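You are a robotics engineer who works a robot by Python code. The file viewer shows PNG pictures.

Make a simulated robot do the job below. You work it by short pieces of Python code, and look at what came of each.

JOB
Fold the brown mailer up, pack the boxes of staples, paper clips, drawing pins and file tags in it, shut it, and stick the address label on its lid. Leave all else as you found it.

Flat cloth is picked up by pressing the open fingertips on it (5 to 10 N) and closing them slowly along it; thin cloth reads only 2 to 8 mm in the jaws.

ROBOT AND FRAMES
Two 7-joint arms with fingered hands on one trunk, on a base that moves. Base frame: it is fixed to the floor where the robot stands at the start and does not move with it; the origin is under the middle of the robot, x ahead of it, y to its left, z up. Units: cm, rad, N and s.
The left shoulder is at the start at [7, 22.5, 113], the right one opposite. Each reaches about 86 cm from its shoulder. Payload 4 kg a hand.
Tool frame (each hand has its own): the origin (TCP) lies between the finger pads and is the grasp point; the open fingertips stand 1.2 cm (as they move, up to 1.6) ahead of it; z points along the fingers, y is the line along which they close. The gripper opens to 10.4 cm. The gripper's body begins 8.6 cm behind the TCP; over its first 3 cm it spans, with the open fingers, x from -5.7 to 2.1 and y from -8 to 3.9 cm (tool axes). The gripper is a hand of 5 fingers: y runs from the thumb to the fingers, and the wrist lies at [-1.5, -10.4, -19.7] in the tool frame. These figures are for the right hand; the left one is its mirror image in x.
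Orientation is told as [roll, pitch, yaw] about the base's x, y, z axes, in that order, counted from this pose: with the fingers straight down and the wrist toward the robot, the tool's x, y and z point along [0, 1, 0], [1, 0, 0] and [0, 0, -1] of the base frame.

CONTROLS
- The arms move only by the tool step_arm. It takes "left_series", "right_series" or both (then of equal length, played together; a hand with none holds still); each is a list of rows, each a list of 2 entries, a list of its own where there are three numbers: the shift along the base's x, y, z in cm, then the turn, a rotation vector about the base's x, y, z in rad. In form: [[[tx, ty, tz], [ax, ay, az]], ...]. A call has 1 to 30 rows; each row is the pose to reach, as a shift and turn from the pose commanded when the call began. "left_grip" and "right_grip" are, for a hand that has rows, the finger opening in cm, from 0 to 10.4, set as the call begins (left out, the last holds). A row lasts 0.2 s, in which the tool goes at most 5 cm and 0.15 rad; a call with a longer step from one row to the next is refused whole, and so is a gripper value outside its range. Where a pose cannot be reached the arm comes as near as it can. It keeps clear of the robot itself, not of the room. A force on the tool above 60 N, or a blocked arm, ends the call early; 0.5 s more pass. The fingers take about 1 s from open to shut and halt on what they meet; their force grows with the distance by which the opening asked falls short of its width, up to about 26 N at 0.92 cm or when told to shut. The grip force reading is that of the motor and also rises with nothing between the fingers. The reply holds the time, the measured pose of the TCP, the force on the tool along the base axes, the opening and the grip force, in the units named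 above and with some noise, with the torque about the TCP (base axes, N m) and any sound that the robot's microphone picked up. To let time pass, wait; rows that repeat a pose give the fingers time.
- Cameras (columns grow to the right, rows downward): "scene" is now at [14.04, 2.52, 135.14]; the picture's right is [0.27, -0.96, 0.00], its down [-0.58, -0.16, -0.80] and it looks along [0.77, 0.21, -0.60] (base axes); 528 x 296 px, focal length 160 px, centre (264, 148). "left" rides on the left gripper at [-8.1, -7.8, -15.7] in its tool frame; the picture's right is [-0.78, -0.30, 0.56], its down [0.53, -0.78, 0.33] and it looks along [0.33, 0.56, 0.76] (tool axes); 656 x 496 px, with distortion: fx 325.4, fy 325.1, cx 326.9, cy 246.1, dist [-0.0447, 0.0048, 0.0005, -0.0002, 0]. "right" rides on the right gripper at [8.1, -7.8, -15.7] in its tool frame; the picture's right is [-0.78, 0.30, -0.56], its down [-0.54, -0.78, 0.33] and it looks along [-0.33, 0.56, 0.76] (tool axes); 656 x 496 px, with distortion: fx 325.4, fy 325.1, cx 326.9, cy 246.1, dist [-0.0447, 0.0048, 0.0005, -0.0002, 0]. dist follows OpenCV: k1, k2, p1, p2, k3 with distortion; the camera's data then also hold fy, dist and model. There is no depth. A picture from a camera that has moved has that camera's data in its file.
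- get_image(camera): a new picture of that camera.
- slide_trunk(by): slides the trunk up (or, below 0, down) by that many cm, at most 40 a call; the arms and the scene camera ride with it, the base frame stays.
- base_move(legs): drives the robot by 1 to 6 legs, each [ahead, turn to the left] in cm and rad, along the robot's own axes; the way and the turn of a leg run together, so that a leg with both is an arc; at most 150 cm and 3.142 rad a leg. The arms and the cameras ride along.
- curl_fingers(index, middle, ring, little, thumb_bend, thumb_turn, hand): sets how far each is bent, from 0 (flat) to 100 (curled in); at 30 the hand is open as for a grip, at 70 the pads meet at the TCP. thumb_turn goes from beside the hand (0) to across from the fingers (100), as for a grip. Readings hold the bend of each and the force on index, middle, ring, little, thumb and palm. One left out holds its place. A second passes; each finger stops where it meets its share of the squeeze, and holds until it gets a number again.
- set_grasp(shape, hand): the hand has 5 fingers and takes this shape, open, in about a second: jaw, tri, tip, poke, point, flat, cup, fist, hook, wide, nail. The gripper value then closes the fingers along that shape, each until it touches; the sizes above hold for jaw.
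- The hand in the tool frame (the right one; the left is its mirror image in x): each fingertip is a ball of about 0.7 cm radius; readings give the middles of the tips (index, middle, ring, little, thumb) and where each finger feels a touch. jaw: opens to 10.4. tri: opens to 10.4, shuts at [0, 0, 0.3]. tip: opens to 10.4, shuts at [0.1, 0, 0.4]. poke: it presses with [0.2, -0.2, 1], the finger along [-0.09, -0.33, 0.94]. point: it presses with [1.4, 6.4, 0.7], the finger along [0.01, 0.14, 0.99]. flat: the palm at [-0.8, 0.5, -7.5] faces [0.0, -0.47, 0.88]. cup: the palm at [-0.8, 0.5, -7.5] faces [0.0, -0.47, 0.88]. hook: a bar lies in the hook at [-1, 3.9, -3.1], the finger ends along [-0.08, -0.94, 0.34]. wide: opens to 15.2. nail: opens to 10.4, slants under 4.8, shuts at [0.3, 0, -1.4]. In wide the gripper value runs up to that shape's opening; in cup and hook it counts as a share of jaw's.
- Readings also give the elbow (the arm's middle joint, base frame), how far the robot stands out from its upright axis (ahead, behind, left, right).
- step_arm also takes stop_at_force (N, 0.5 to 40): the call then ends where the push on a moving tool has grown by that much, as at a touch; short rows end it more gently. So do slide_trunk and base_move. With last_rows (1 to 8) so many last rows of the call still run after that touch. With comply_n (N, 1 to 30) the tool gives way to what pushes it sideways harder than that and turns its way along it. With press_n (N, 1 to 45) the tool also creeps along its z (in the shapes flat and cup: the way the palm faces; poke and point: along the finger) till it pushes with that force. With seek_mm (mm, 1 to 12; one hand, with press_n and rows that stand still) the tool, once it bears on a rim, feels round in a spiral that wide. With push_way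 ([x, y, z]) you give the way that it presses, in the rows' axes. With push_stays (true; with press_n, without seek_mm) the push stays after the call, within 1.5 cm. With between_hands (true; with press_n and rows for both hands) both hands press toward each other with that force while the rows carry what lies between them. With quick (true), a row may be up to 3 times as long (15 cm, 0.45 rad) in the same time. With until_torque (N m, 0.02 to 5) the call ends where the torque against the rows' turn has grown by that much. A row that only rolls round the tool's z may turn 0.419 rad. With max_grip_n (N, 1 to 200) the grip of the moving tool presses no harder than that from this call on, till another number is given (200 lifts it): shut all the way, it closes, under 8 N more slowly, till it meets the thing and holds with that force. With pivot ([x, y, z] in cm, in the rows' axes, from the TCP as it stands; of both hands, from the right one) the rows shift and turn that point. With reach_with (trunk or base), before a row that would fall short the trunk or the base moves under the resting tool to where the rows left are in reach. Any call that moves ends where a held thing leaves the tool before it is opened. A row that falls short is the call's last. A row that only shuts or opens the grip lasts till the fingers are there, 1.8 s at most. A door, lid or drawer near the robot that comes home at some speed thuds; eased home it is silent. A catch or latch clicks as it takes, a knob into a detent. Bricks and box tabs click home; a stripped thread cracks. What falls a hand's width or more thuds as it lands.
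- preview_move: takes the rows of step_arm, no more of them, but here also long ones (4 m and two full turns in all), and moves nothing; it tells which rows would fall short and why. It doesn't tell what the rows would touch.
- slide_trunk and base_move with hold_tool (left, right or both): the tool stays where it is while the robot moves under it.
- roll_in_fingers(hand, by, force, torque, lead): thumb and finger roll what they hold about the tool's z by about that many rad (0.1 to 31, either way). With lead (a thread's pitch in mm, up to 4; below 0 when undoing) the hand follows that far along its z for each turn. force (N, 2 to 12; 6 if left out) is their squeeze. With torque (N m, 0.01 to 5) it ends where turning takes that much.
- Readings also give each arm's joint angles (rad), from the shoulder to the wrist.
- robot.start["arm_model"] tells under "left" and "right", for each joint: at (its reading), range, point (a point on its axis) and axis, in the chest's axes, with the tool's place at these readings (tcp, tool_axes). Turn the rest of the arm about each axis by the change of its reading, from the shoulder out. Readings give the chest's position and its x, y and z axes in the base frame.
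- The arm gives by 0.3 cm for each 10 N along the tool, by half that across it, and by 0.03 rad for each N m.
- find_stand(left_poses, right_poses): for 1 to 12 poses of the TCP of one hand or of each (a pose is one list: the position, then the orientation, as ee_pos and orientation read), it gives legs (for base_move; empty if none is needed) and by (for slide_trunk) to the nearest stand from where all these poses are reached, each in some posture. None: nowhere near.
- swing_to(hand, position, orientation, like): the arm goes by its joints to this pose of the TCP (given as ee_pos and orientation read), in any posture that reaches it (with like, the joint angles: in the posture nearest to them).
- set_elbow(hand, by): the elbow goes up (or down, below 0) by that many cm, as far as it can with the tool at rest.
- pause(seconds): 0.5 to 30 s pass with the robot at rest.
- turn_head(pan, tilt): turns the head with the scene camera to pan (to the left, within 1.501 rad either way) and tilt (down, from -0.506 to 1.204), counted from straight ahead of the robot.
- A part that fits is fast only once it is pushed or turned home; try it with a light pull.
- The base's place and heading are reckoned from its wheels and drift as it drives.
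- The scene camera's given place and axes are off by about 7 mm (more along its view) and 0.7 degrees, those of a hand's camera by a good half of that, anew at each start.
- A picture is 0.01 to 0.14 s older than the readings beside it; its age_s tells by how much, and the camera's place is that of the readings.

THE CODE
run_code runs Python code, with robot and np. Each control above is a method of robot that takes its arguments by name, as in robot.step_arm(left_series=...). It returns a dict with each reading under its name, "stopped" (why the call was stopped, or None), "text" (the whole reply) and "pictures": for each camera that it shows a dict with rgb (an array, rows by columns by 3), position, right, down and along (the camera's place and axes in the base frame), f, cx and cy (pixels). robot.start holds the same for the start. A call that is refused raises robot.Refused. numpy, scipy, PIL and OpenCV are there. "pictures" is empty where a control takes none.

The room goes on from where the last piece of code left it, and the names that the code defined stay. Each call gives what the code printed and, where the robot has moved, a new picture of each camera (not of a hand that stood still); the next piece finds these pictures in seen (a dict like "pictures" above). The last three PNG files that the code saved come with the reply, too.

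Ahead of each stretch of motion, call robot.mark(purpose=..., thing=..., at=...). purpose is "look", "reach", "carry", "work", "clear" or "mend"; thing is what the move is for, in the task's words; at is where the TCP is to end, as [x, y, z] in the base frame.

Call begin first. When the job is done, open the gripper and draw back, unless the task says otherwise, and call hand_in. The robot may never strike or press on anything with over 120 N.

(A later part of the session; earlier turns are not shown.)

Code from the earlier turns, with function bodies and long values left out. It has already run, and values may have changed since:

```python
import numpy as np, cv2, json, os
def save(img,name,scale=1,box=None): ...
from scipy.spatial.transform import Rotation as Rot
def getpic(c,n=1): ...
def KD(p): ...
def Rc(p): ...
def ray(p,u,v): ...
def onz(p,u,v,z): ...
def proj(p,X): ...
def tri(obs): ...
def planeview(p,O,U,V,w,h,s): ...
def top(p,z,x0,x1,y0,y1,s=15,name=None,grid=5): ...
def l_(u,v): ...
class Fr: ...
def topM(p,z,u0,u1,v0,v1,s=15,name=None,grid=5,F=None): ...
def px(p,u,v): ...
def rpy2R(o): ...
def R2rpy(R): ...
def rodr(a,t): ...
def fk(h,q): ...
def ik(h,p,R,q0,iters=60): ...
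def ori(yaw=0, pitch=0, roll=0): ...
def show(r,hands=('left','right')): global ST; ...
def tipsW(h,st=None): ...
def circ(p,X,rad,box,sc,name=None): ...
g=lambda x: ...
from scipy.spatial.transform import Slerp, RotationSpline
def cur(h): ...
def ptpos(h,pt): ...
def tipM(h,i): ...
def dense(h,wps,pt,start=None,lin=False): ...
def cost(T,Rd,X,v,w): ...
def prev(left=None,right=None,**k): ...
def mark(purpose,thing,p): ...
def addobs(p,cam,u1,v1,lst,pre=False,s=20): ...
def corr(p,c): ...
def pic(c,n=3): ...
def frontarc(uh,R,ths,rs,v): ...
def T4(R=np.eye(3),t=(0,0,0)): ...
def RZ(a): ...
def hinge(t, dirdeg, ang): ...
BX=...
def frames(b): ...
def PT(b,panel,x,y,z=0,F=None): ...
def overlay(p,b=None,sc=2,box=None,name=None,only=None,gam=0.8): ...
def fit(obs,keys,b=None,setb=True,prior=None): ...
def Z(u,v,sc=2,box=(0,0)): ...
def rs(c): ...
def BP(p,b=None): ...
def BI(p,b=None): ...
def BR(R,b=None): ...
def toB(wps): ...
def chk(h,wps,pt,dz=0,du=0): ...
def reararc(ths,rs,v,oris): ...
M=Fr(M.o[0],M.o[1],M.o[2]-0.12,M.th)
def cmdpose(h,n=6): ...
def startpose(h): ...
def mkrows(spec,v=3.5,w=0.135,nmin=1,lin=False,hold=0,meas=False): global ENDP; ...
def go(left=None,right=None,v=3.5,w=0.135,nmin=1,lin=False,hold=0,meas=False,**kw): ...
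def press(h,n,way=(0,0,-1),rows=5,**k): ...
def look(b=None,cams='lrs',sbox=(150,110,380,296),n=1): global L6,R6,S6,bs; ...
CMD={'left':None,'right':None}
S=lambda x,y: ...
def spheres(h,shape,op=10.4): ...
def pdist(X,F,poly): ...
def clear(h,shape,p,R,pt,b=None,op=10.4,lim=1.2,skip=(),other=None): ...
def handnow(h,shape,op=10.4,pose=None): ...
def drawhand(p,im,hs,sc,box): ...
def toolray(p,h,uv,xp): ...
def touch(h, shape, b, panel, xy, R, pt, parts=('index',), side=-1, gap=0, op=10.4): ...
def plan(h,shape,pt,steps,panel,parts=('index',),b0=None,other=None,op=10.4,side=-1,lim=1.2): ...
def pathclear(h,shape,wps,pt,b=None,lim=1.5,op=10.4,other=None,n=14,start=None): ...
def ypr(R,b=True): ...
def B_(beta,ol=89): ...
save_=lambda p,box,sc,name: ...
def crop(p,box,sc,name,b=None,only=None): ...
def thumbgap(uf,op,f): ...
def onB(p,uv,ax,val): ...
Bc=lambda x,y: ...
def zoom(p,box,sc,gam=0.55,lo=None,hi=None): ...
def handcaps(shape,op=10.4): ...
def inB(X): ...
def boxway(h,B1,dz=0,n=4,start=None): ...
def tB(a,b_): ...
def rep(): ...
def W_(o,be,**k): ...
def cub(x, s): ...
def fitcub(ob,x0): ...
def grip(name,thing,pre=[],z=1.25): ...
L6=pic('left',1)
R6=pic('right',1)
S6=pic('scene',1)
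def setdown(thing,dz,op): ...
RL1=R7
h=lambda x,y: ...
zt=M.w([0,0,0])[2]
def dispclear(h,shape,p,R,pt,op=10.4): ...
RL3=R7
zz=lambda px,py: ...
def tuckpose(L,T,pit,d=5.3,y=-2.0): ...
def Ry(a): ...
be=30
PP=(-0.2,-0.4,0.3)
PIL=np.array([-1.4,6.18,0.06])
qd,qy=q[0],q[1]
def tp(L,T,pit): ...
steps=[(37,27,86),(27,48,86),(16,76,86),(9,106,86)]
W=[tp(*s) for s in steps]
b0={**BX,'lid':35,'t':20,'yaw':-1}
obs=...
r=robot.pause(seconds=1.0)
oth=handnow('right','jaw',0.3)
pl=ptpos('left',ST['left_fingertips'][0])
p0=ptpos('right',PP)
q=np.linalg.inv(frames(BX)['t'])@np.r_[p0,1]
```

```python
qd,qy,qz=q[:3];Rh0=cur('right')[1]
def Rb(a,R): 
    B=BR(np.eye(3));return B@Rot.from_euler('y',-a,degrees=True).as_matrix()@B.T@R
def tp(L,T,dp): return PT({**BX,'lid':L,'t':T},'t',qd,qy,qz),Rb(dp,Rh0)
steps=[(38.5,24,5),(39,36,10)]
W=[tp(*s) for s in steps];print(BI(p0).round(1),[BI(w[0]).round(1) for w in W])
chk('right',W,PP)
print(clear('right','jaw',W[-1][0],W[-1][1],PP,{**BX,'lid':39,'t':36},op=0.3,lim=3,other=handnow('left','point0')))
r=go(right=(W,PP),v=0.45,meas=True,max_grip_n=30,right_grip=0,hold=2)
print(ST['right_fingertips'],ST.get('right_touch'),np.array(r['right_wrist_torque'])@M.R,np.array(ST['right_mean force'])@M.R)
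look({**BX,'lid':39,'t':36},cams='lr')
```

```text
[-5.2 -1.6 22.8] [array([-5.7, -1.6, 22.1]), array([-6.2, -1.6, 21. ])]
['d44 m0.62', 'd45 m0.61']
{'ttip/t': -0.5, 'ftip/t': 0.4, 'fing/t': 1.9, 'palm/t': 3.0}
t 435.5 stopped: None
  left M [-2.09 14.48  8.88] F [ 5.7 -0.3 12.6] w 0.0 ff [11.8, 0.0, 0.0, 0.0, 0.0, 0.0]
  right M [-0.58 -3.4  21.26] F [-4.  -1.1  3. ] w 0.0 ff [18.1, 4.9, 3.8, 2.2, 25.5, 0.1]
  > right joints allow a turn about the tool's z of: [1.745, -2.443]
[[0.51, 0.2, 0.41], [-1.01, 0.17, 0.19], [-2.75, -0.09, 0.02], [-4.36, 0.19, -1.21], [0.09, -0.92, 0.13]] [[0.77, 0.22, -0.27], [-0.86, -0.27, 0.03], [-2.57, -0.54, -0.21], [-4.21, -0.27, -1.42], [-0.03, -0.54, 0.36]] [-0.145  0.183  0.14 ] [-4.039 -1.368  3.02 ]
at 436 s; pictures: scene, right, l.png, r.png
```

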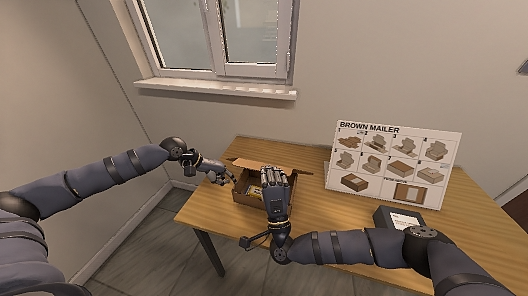

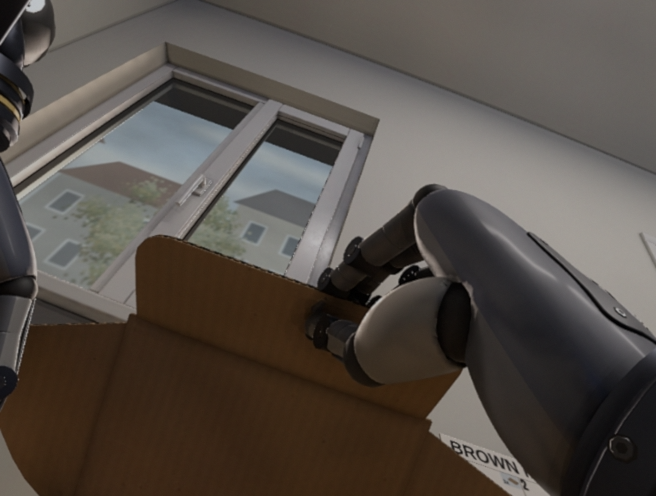

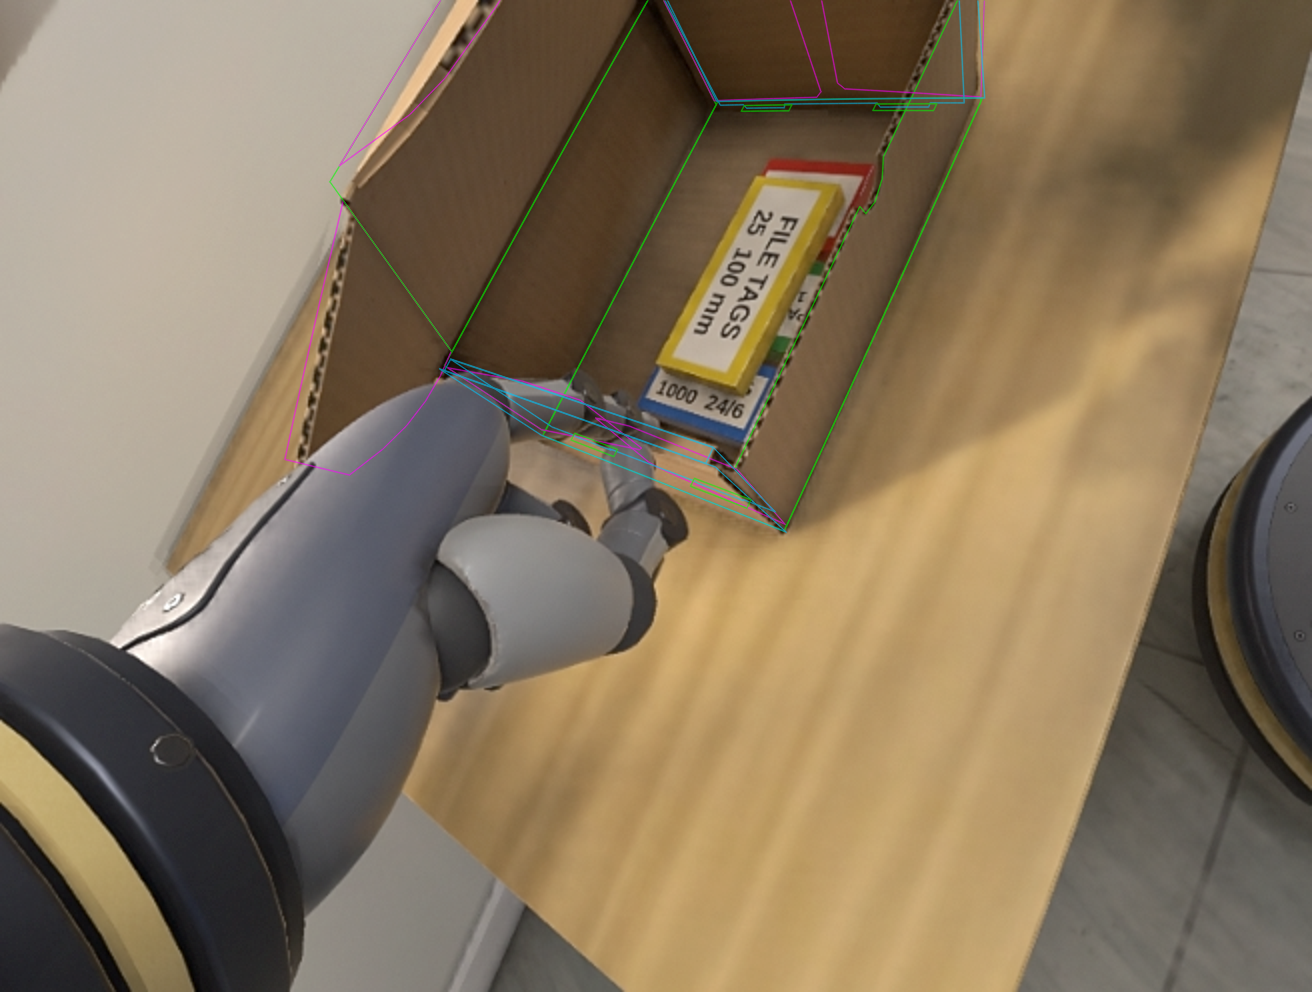

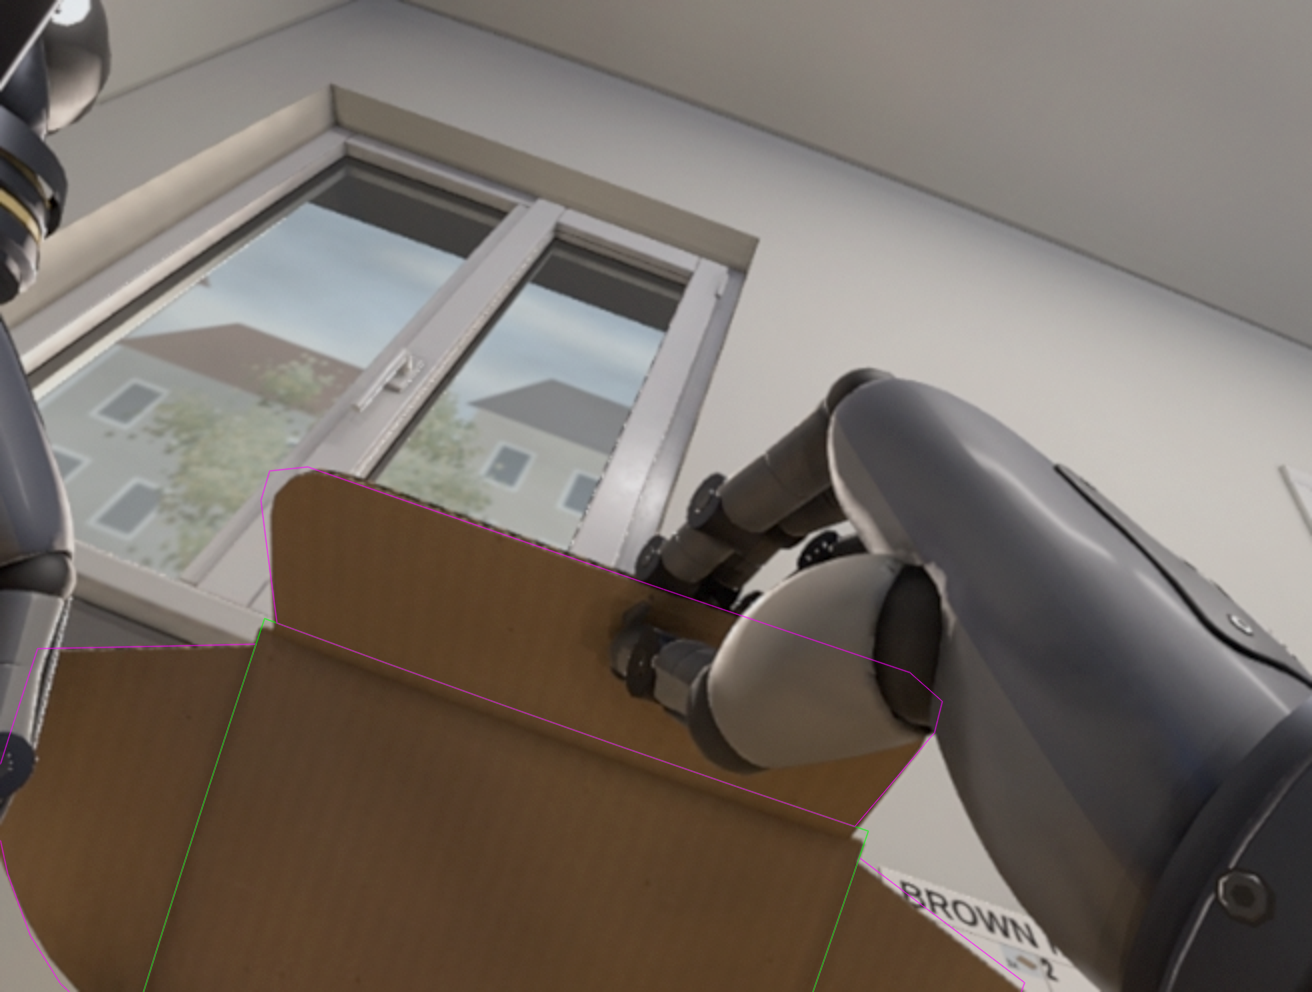

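```python
obs=[(L6,'base',(-7.65,11.45),Z(783,534)),(L6,'base',(-7.65,-11.45),Z(981,95)),(L6,'f',(7.65,-11.2),Z(735,467)),(L6,'lid',(15,10.46),Z(346,203)),(L6,'dl',(6.7,-11.73),Z(302,464)),
 (R6,'lid',(15,10.46),Z(258,628)),(R6,'lid',(15,-10.46),Z(864,842)),
 (R6,'t',((7,-8.4),(7,8.4)),Z(450,508)),(R6,'t',((7,-8.4),(7,8.4)),Z(600,562)),(R6,'t',((0,10),(5.2,10)),Z(272,560))]
b=fit(obs,['u','v','yaw','lid','t'],{**BX,'lid':41,'t':31})
p0=ptpos('right',PP);q=np.linalg.inv(frames(BX)['t'])@np.r_[p0,1];print(q.round(2))
qd,qy,qz=q[:3];Rh0=cur('right')[1]
steps=[(33,50,2),(22,68,2),(11,85,0),(2,98,-2)]
W=[tp(*s) for s in steps];print(BI(p0).round(1),[BI(w[0]).round(1) for w in W])
chk('right',W,PP)
print(clear('right','jaw',W[-1][0],W[-1][1],PP,{**BX,'lid':2,'t':98},op=0.3,lim=3,other=handnow('left','point0')))
r=go(right=(W,PP),v=0.9,meas=True)
print(ST['right_fingertips'],ST.get('right_touch'),np.array(r['right_wrist_torque'])@M.R)
look({**BX,'lid':2,'t':98},cams='lr')
```

```text
{'u': 6.11, 'v': -2.15, 'yaw': -2.29, 'lid': 41.15, 't': 28.91} res [2.6 3.  1.8 5.2 2.5 3.3 2.2 0.4 1.3 4.1]
[ 4.6  -1.56 -0.12  1.  ]
[-6.2 -1.6 20.9] [array([-4.8, -1.6, 21.2]), array([-2.3, -1.6, 21.9]), array([ 0.5, -1.6, 22.2]), array([ 2.9, -1.6, 22.1])]
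['d47 m0.60', 'd48 m0.60', 'd49 m0.58', 'd50 m0.57']
{'ttip/t': -0.5, 'ftip/t': 0.4, 'thumb/t': 2.0, 'wrist/f': 2.3, 'wrist/efr': 2.5, 'fing/t': 2.5, 'wrist/orr': 2.7, 'palm/t': 2.9}
t 438.4 stopped: None
  left M [-2.17 14.55  8.95] F [ 1.8  0.2 12.5] w 0.0 ff [12.8, 0.1, 0.0, 0.0, 0.0, 0.1]
  right M [ 8.4  -3.5  22.44] F [-2.3  2.6  5.2] w 0.0 ff [12.2, 5.3, 6.5, 2.2, 21.1, 0.1]
  > right joints allow a turn about the tool's z of: [1.92, -2.618]
[[0.48, -0.02, 0.16], [-1.01, 0.17, 0.19], [-2.75, 0.22, -0.02], [-4.15, 0.16, -1.1], [-0.1, -1.04, 0.33]] [[0.47, -0.3, 0.23], [-1.03, -0.33, 0.17], [-2.89, -0.22, 0.02], [-4.24, -0.28, -1.2], [0.0, -0.56, 0.31]] [-0.225 -0.087  0.01 ]
at 438 s; pictures: scene, right, l.png, r.png
```

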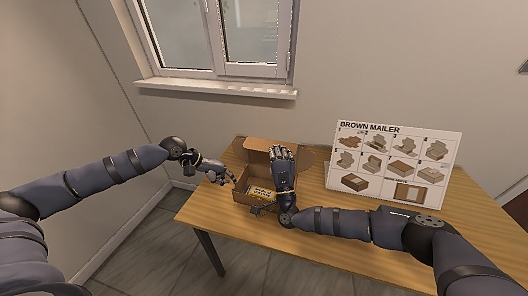

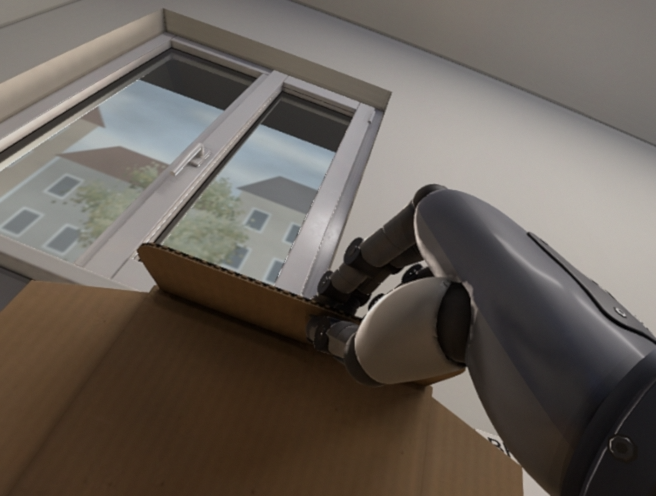

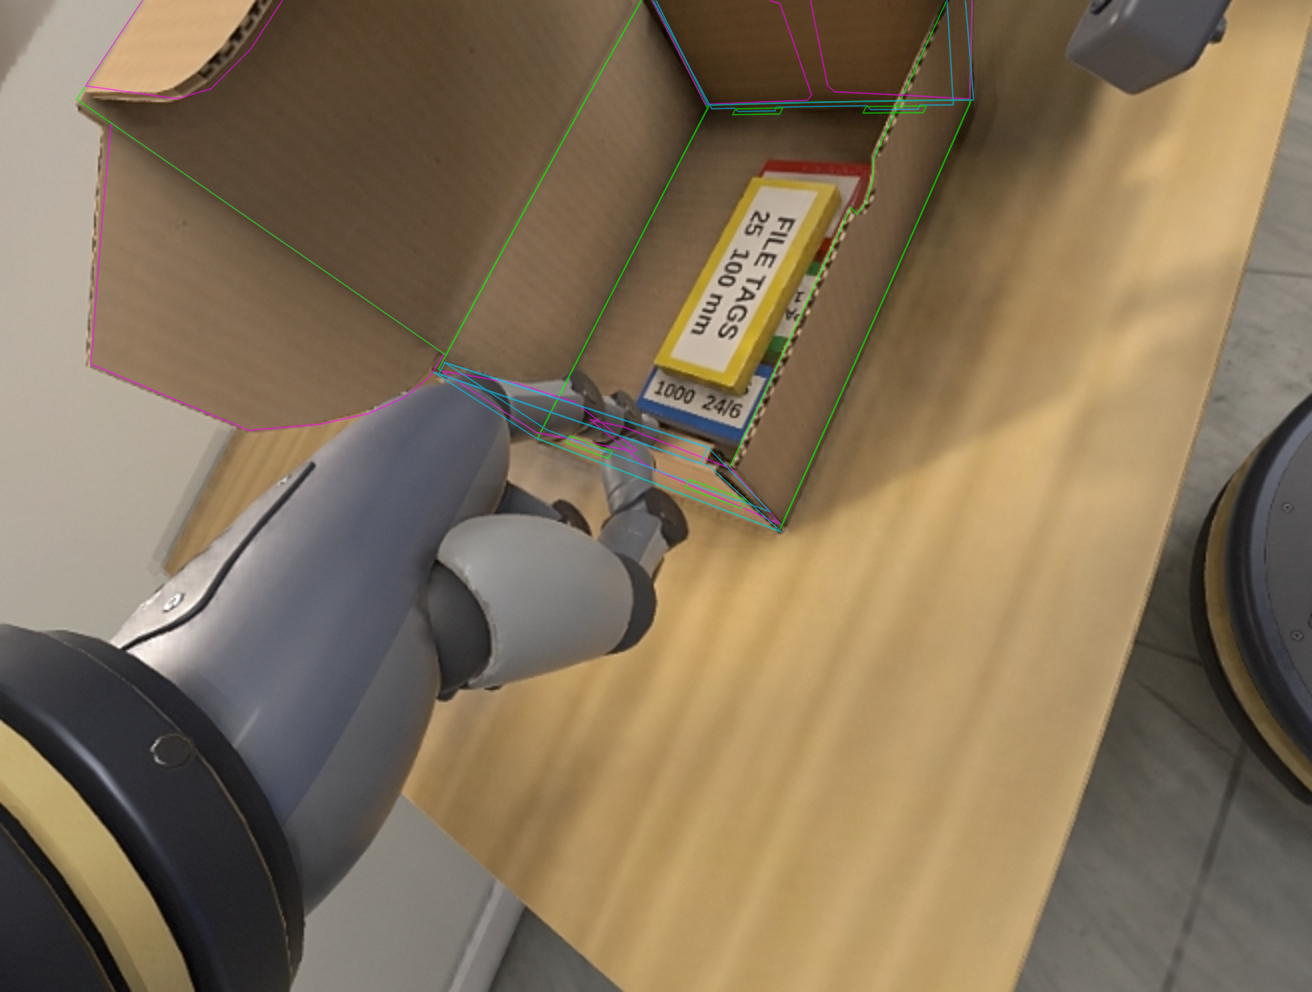

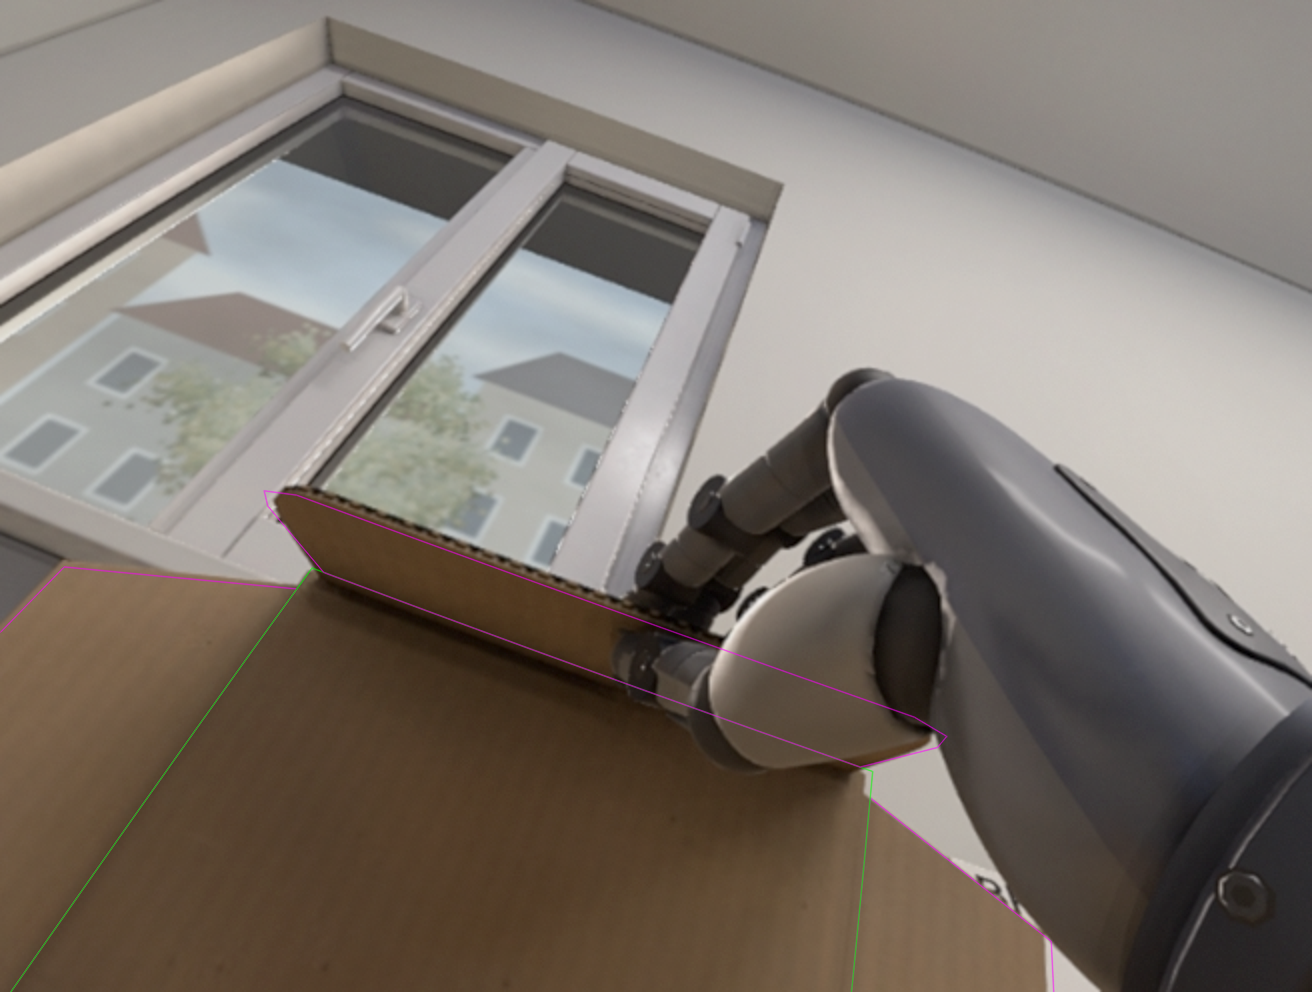

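```python
BX.update(lid=2,t=96)
obs=[(L6,'base',(-7.65,11.45),Z(780,534)),(L6,'base',(-7.65,-11.45),Z(970,99)),(L6,'f',(7.65,-11.2),Z(733,467)),(L6,'lid',(15,10.46),Z(78,104)),(L6,'dl',(6.7,-11.73),Z(89,366)),(L6,'dl',(6.7,-6.6),Z(250,430)),
 (R6,'lid',(15,10.46),Z(303,573)),(R6,'lid',(15,-10.46),Z(864,773)),(R6,'dl',(6.7,-11.73),Z(64,562)),(R6,'dr',(6.7,11.73),Z(1043,938)),
 (R6,'t',((7,-8.4),(7,8.4)),Z(450,540)),(R6,'t',((7,-8.4),(7,8.4)),Z(600,595))]
b=fit(obs,['u','v','yaw','lid','t','dl','dr'])
c0=M.m(onz(RL3,*Z(557,194),zt));c1=M.m(onz(RL1,*Z(400,3),zt));print('card bottom',c0,c1)
o=M.m(S6['position']);d=M.R.T@ray(S6,338,119.5);print('card top left',o+d*(c0[1]-o[1])/d[1])
def Rflap(h,al,sg):
    s=1 if h=='right' else -1;a=np.radians(al);g=np.radians(sg)
    y=np.array([np.cos(a),-s*np.sin(a),0]);z=np.array([np.cos(g)*np.sin(a),s*np.cos(g)*np.cos(a),-np.sin(g)])
    return BR(np.c_[np.cross(y,z),y,z])
def Pflap(h,L,a,s=10.0,d=4.8):
    k='dr' if h=='right' else 'dl';return PT({**BX,'lid':L,k:a},k,d,s if h=='right' else -s)
TP=(0.1,0,0.35)
for hh in('left','right'):
  for sg in (10,20,30):
    w=[(Pflap(hh,12,0)-5*Rflap(hh,15,sg)[:,2],Rflap(hh,15,sg))]+[(Pflap(hh,L,a),Rflap(hh,al,sg)) for L,a,al in [(12,3,15),(12,18,45),(12,50,58),(12,92,62),(42,92,62)]]
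    if hh=='right': w=[(BP([-6,-4,24]),Rh0),(BP([-6,-14,22]),Rot.from_matrix([Rh0,w[0][1]]).mean().as_matrix())]+w
    else: w=[(BP([-4,18,15]),Rot.from_matrix([cur('left')[1],w[0][1]]).mean().as_matrix())]+w
    print(hh,sg,end=' ');chk(hh,w,TP)
```

```text
{'u': 6.07, 'v': -2.09, 'yaw': -1.91, 'lid': 0.82, 't': 95.94, 'dl': 8.61, 'dr': -2.72} res [1.3 0.3 0.4 2.9 0.2 1.6 4.  0.5 1.8 1.2 0.1 0.1]
card bottom [ 15.875 -26.629   0.   ] [ 15.927 -28.664   0.   ]
card top left [ 29.368 -26.629  26.86 ]
left 10 ['d47 m0.68', 'd51 m0.84', 'd50 m1.03', 'd39 m0.57', 'd35 m0.40', 'd33 m0.33', 'd33 m0.32']
left 20 ['d46 m0.77', 'd50 m0.82', 'd49 m0.97', 'd38 m0.52', 'd34 m0.35', 'd32 m0.29', 'd31 m0.26']
left 30 ['d45 m0.80', 'd49 m0.88', 'd48 m0.92', 'd38 m0.50', 'd33 m0.34', 'd32 m0.28', 'd30 m0.23']
right 10 ['d43 m0.70', 'd32 m0.29', 'd41 m0.61', 'd42 m0.68', 'd39 m0.43', 'd40 m0.33', 'd42 m0.28', 'd42 m0.30']
right 20 ['d43 m0.70', 'd31 m0.25', 'd39 m0.57', 'd41 m0.65', 'd38 m0.51', 'd39 m0.35', 'd41 m0.27', 'd41 m0.29']
right 30 ['d43 m0.70', 'd30 m0.21', 'd39 m0.55', 'd41 m0.63', 'd38 m0.52', 'd39 m0.33', 'd42 m0.23', 'd41 m0.25']
at 438 s; pictures: none, as the robot has not moved
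```

```python
p,R=cur('right')
mark('clear','front flap of the mailer lid',BP([-7,-5,25]))
r=show(robot.step_arm(right_series=[[[0,0,0],[0,0,0]]],right_grip=6.0,max_grip_n=14));CMD['right']=None
look(cams='lr')
```

```text
t 441.2 stopped: None
  left M [-2.14 14.55  8.98] F [ 0.9  0.4 12.7] w 0.0 ff [12.5, 0.1, 0.0, 0.0, 0.1, 0.0]
  right M [ 8.37 -3.57 22.7 ] F [-1.4 -0.4  1.2] w 5.97 ff [0.0, 0.0, 0.1, 1.5, 0.1, 0.0]
  > right joints allow a turn about the tool's z of: [1.92, -2.618]
at 441 s; pictures: scene, right, l.png, r.png
```

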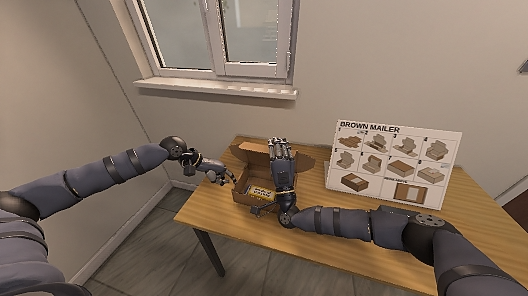

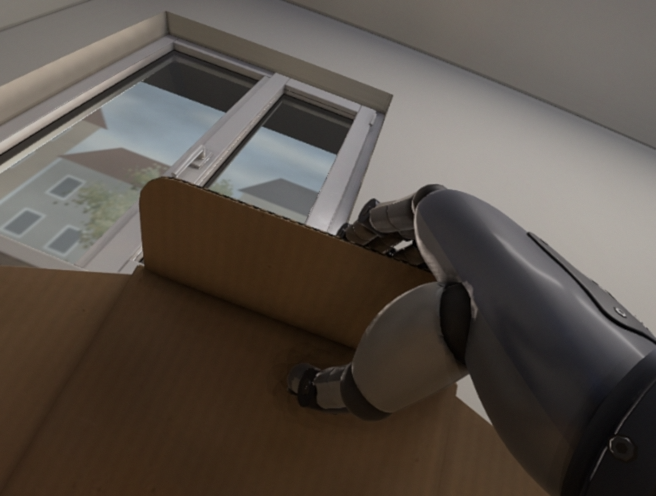

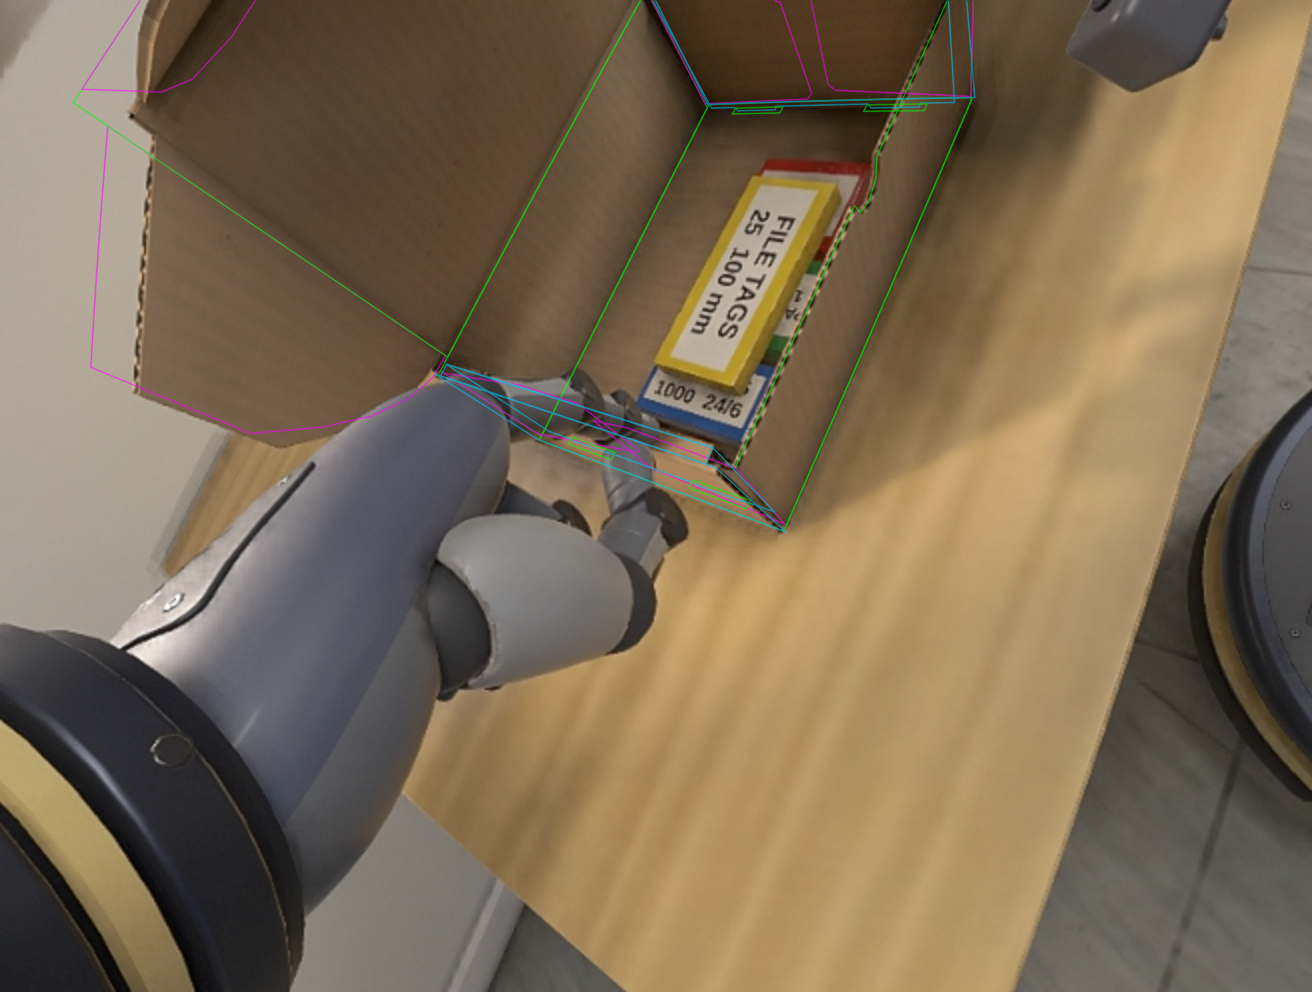

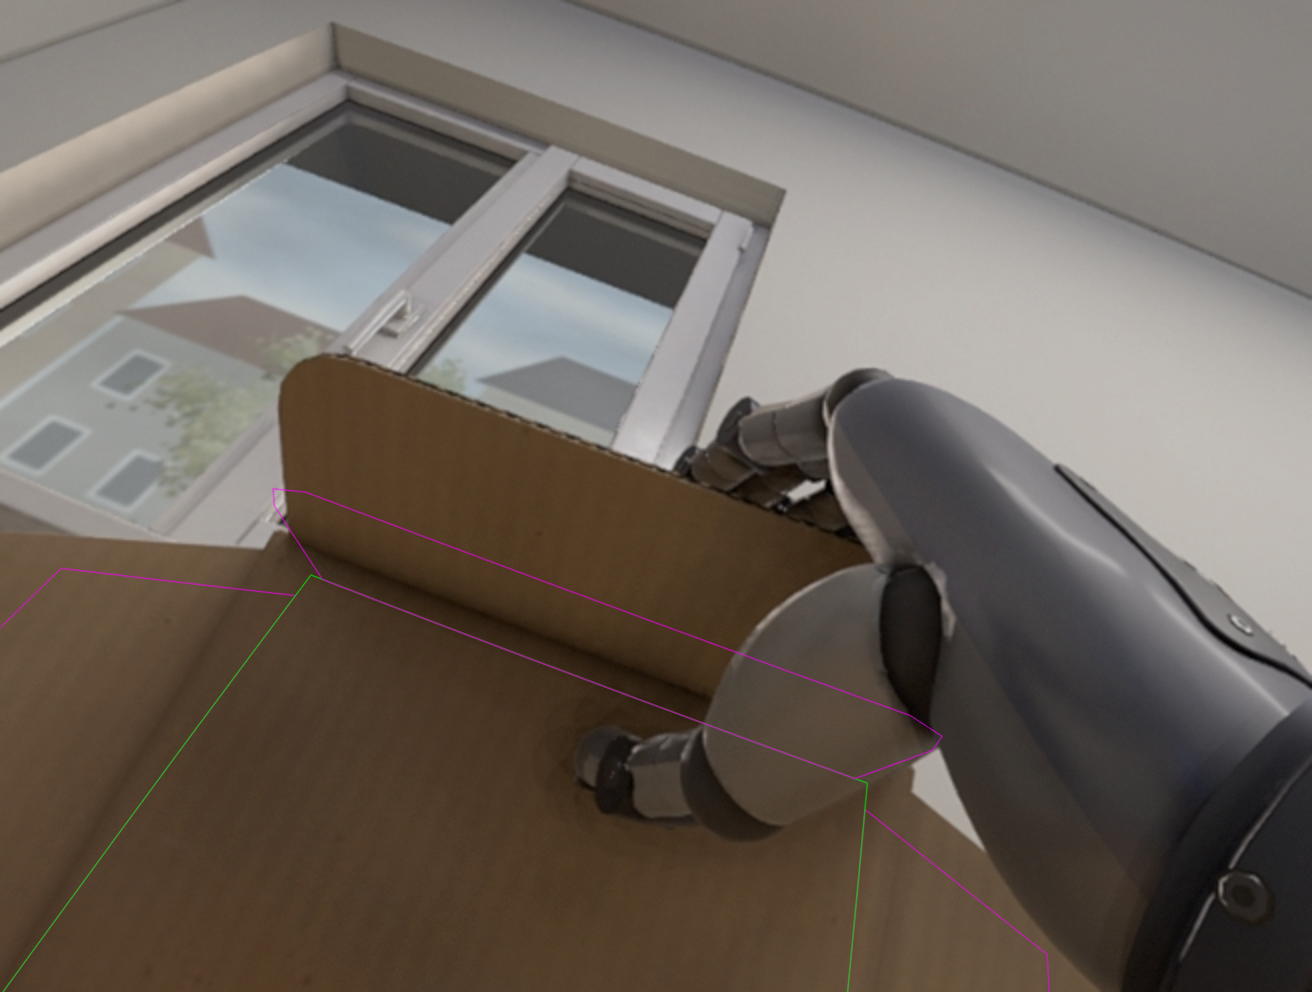

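```python
p=ptpos('right',PP);pb=BI(p);R=cur('right')[1]
wr=[(BP(pb+[-1.2,-0.2,2.3]),Rb(-6,R)),(BP(pb+[-5.5,-1.5,4.0]),Rb(-12,R)),(BP(pb+[-10,-5,3.0]),Rb(-15,R))]
chk('right',wr,PP);pathclear('right','jaw',wr,PP,{**BX,'lid':15,'t':48},op=6,lim=1.5)
r=go(right=(wr,PP),v=2.2,meas=True)
look({**BX,'lid':15,'t':48},cams='lr')
```

```text
['d46 m0.62', 'd41 m0.62', 'd35 m0.41']
clearance {'fing/t': (-1.0, 0.04), 'ftip/t': (0.5, 0.04), 'palm/t': (0.6, 0.11), 'ttip/lid': (1.1, 0.04), 'ttip/t': (1.2, 0.26)}
t 443.9 stopped: None
  left M [-2.15 14.55  8.96] F [ 0.8  1.3 13.3] w 9.58 ff [12.7, 0.0, 0.0, 0.1, 0.1, 0.0]
  right M [-1.44 -8.36 25.3 ] F [-0.3  0.1  0.1] w 5.98 ff [0.0, 0.0, 0.1, 0.1, 0.0, 0.0]
  > right joints allow a turn about the tool's z of: [1.745, -2.793]
at 444 s; pictures: scene, right, left, l.png, r.png
```

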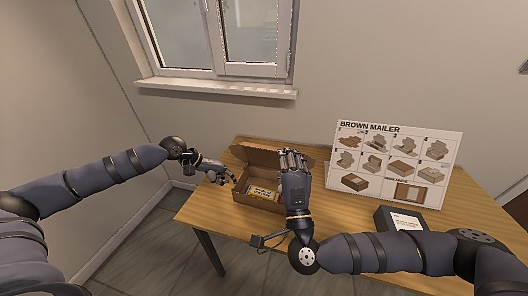

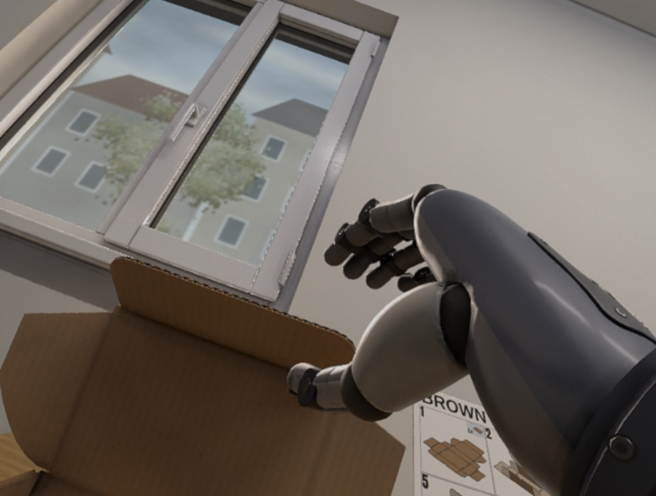

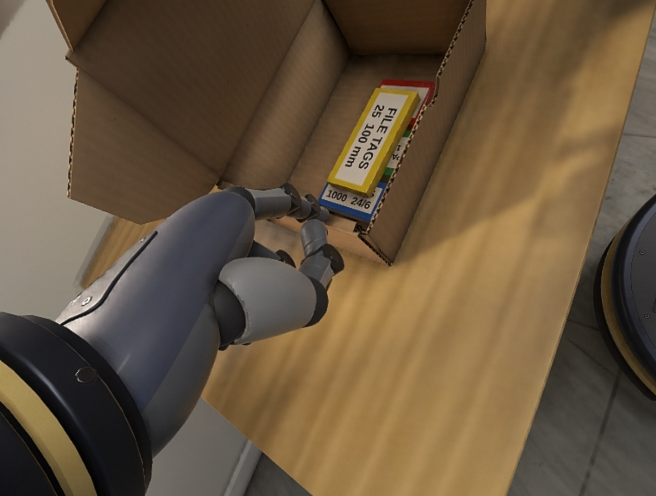

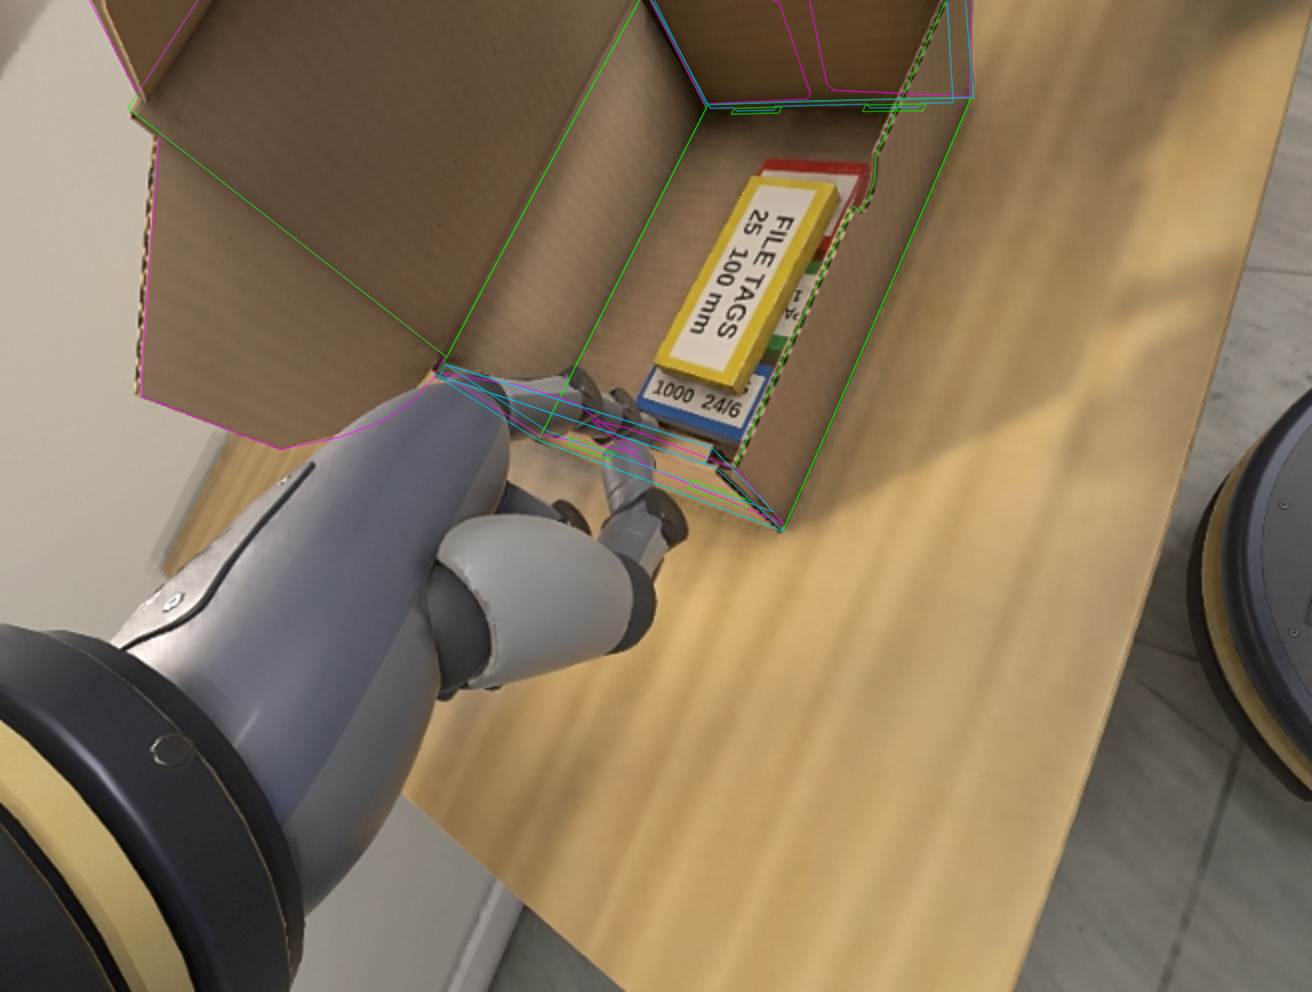

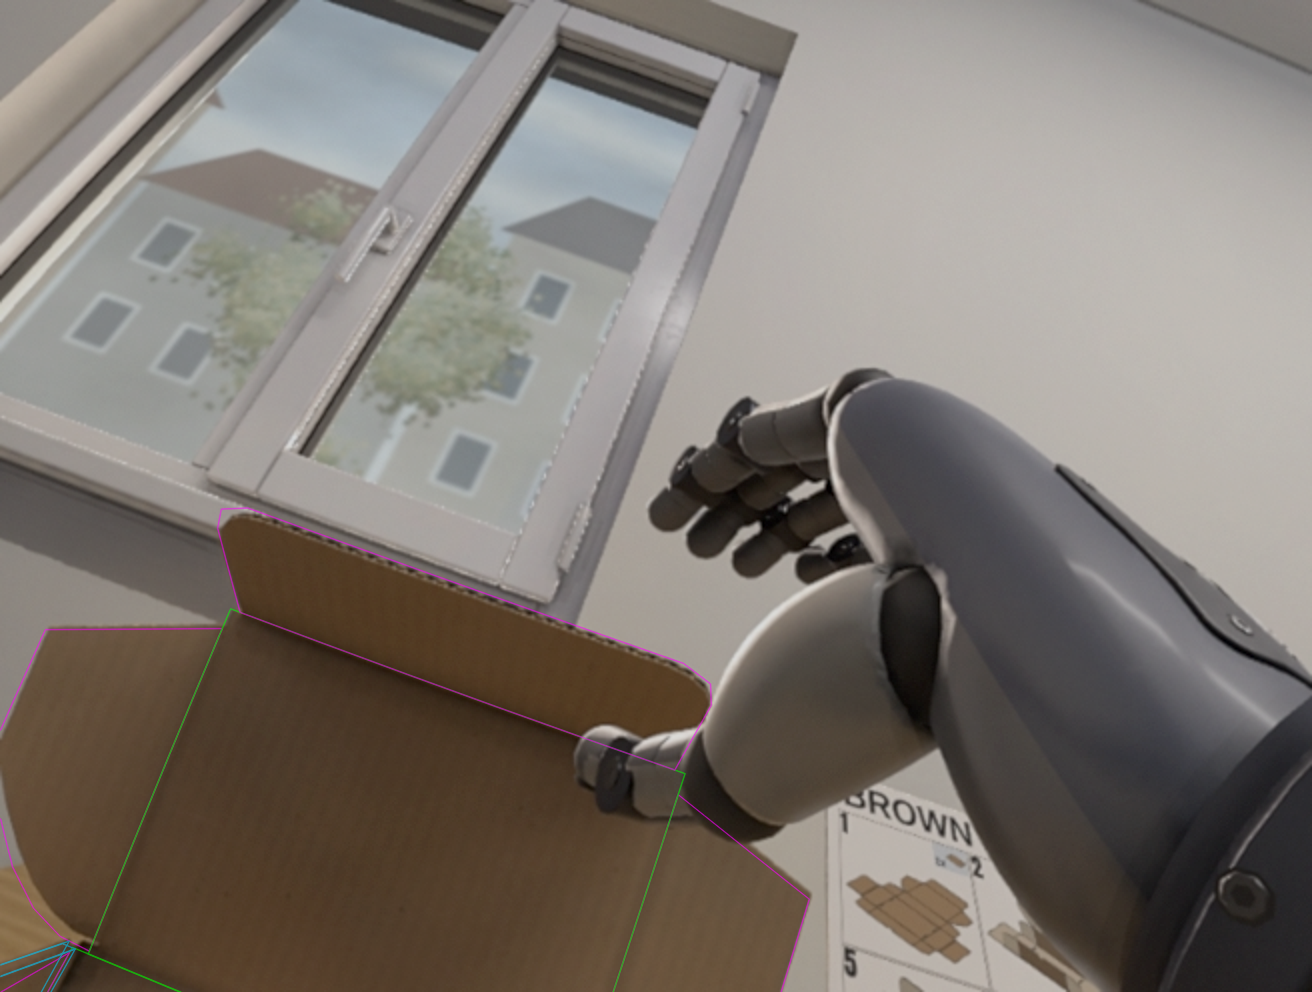

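```python
BX.update(lid=15,t=48)
obs=[(L6,'base',(-7.65,11.45),Z(780,534)),(L6,'base',(-7.65,-11.45),Z(970,98)),(L6,'f',(7.65,-11.2),Z(733,467)),(L6,'lid',(15,10.46),Z(132,116)),(L6,'dl',(6.7,-11.73),Z(137,394)),(L6,'dl',(6.7,-6.6),Z(278,446)),
 (R6,'lid',(15,10.46),Z(229,613)),(R6,'dl',(6.7,-11.73),Z(48,627)),(R6,'dr',(6.7,11.73),Z(810,892)),
 (R6,'t',((7,-8.4),(7,8.4)),Z(400,566)),(R6,'t',((7,-8.4),(7,8.4)),Z(600,638))]
b=fit(obs,['u','v','yaw','lid','t','dl','dr'])
SG=20
Rr0=Rflap('right',10,SG);Rl0=Rflap('left',20,SG)
Pr0=Pflap('right',BX['lid'],BX['dr']);Pl0=Pflap('left',BX['lid'],BX['dl'])
mid=lambda A,B,f=0.5:Slerp([0,1],Rot.from_matrix([A,B]))(f).as_matrix()
Rr=cur('right')[1];Rl=cur('left')[1];pl=BI(ptpos('left',TP));print(pl,BI(Pr0),BI(Pl0))
wr=[(BP([-6.5,-17,22.5]),mid(Rr,Rr0,0.55)),(Pr0-7*Rr0[:,2],Rr0)]
wl=[(BP(pl+[-0.1,0.3,2.2]),Rl),(BP([-6,22,16.5]),mid(Rl,Rl0,0.5)),(Pl0-7*Rl0[:,2],Rl0)]
chk('right',wr,TP);chk('left',wl,TP)
pathclear('right','jaw',wr,TP,op=6,lim=2.5);pathclear('left','point0',wl,TP,lim=2.5,start=cur('left'))
print(clear('right','jaw',*wr[-1],TP,op=10.4,lim=3),clear('left','jaw',*wl[-1],TP,op=10.4,lim=3))
X,Rr_=handnow('right','jaw',10.4,(wr[-1][0]-Rr0@TP,Rr0));dd=((15.9+0.5*X[:,2]-X[:,0])*0.89-Rr_)[X[:,1]<-24];print('card',dd.min())
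prev(left=(wl,TP),right=(wr,TP),meas=True,v=3.5)
```

```text
{'u': 6.09, 'v': -2.06, 'yaw': -2.23, 'lid': 15.95, 't': 48.06, 'dl': 6.4, 'dr': -7.39} res [1.3 0.6 1.1 3.4 0.6 1.4 2.2 1.4 2.3 0.3 0.3]
[-8.852 16.347  8.604] [  5.721 -15.22   17.551] [ 4.609 15.23  17.249]
['d27 m0.12', 'd40 m0.60']
['d40 m0.61', 'd46 m0.61', 'd47 m0.77']
clearance {}
clearance {'index/ol': (1.5, 0.04), 'index/sl': (1.5, 0.04), 'index/il': (1.6, 0.04), 'index/efl': (1.8, 0.04)}
{} {}
card 7.440303288626478
13 rows: every row is in reach
left fingertips at the last pose, as now bent (base frame): [[60.0, 59.5, 96.4], [50.8, 60.4, 96.1], [50.0, 61.0, 94.9], [49.4, 61.7, 93.9], [56.1, 59.6, 97.7]]
right fingertips at the last pose, as now bent (base frame): [[74.7, 16.6, 96.5], [74.8, 16.1, 95.0], [75.0, 15.3, 93.6], [75.4, 13.6, 92.5], [67.3, 15.2, 95.9]]
at 444 s; pictures: scene
```

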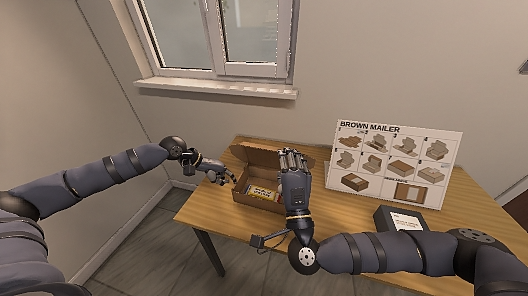

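```python
wr=[(BP([-4.5,-16.5,22.5]),mid(Rr,Rr0,0.5)),(Pr0-7*Rr0[:,2],Rr0)]
pathclear('right','jaw',wr,TP,op=6,lim=2.5)
CMD['left']=None
mark('reach','side flaps of the mailer lid',Pr0)
r=go(left=(wl,TP),right=(wr,TP),v=3.5)
if not r['stopped']:
    r=show(robot.set_grasp(shape='tip',hand='left'));print(ST['left_fingertips'],ST['left_bend'])
    r=show(robot.set_grasp(shape='tip',hand='right'));print(ST['right_fingertips'],ST['right_bend'])
look(cams='lr',n=2)
```

```text
clearance {}
t 447.8 stopped: None
  left M [ 9.08 19.49 19.89] F [-0.7  0.6  0. ] w 9.58 ff [0.0, 0.1, 0.1, 0.0, 0.0, 0.0]
  right M [  9.75 -24.21  20.17] F [ 0.2  0.  -0.4] w 5.98 ff [0.0, 0.0, 0.0, 0.0, 0.1, 0.1]
  > left joints allow a turn about the tool's z of: [1.745, 0.0]
  > right joints allow a turn about the tool's z of: [2.793, -6.283]
t 448.7 stopped: None
  left M [ 9.08 19.49 19.89] F [-0.5 -1.  -1.2] w 9.79 ff [0.1, 0.0, 0.0, 0.0, 0.1, 0.0]
  right M [  9.75 -24.2   20.18] F [ 1.  -0.5  0.8] w 5.98 ff [0.0, 0.0, 0.0, 0.1, 0.1, 0.0]
[[-0.11, 5.89, 0.21], [0.85, -0.42, -4.74], [2.49, -0.68, -5.58], [3.57, -0.95, -6.17], [-0.23, -5.62, 0.24]] [30.0, 93.0, 95.0, 96.0, 35.0, 97.0]
t 449.6 stopped: None
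  left M [ 9.08 19.49 19.89] F [-0.1  0.7  0.1] w 9.0 ff [0.0, 0.0, 0.0, 0.0, 0.1, 0.0]
  right M [  9.74 -24.19  20.17] F [-0.6 -0.2 -0.3] w 10.31 ff [0.0, 0.1, 0.0, 0.1, 0.1, 0.0]
[[0.01, 5.79, 0.32], [-0.93, -0.42, -4.21], [-2.62, -0.64, -5.27], [-3.72, -0.9, -5.84], [-0.07, -5.93, 0.21]] [31.0, 90.0, 93.0, 94.0, 33.0, 97.0]
at 451 s; pictures: scene, right, left, l.png, r.png
```

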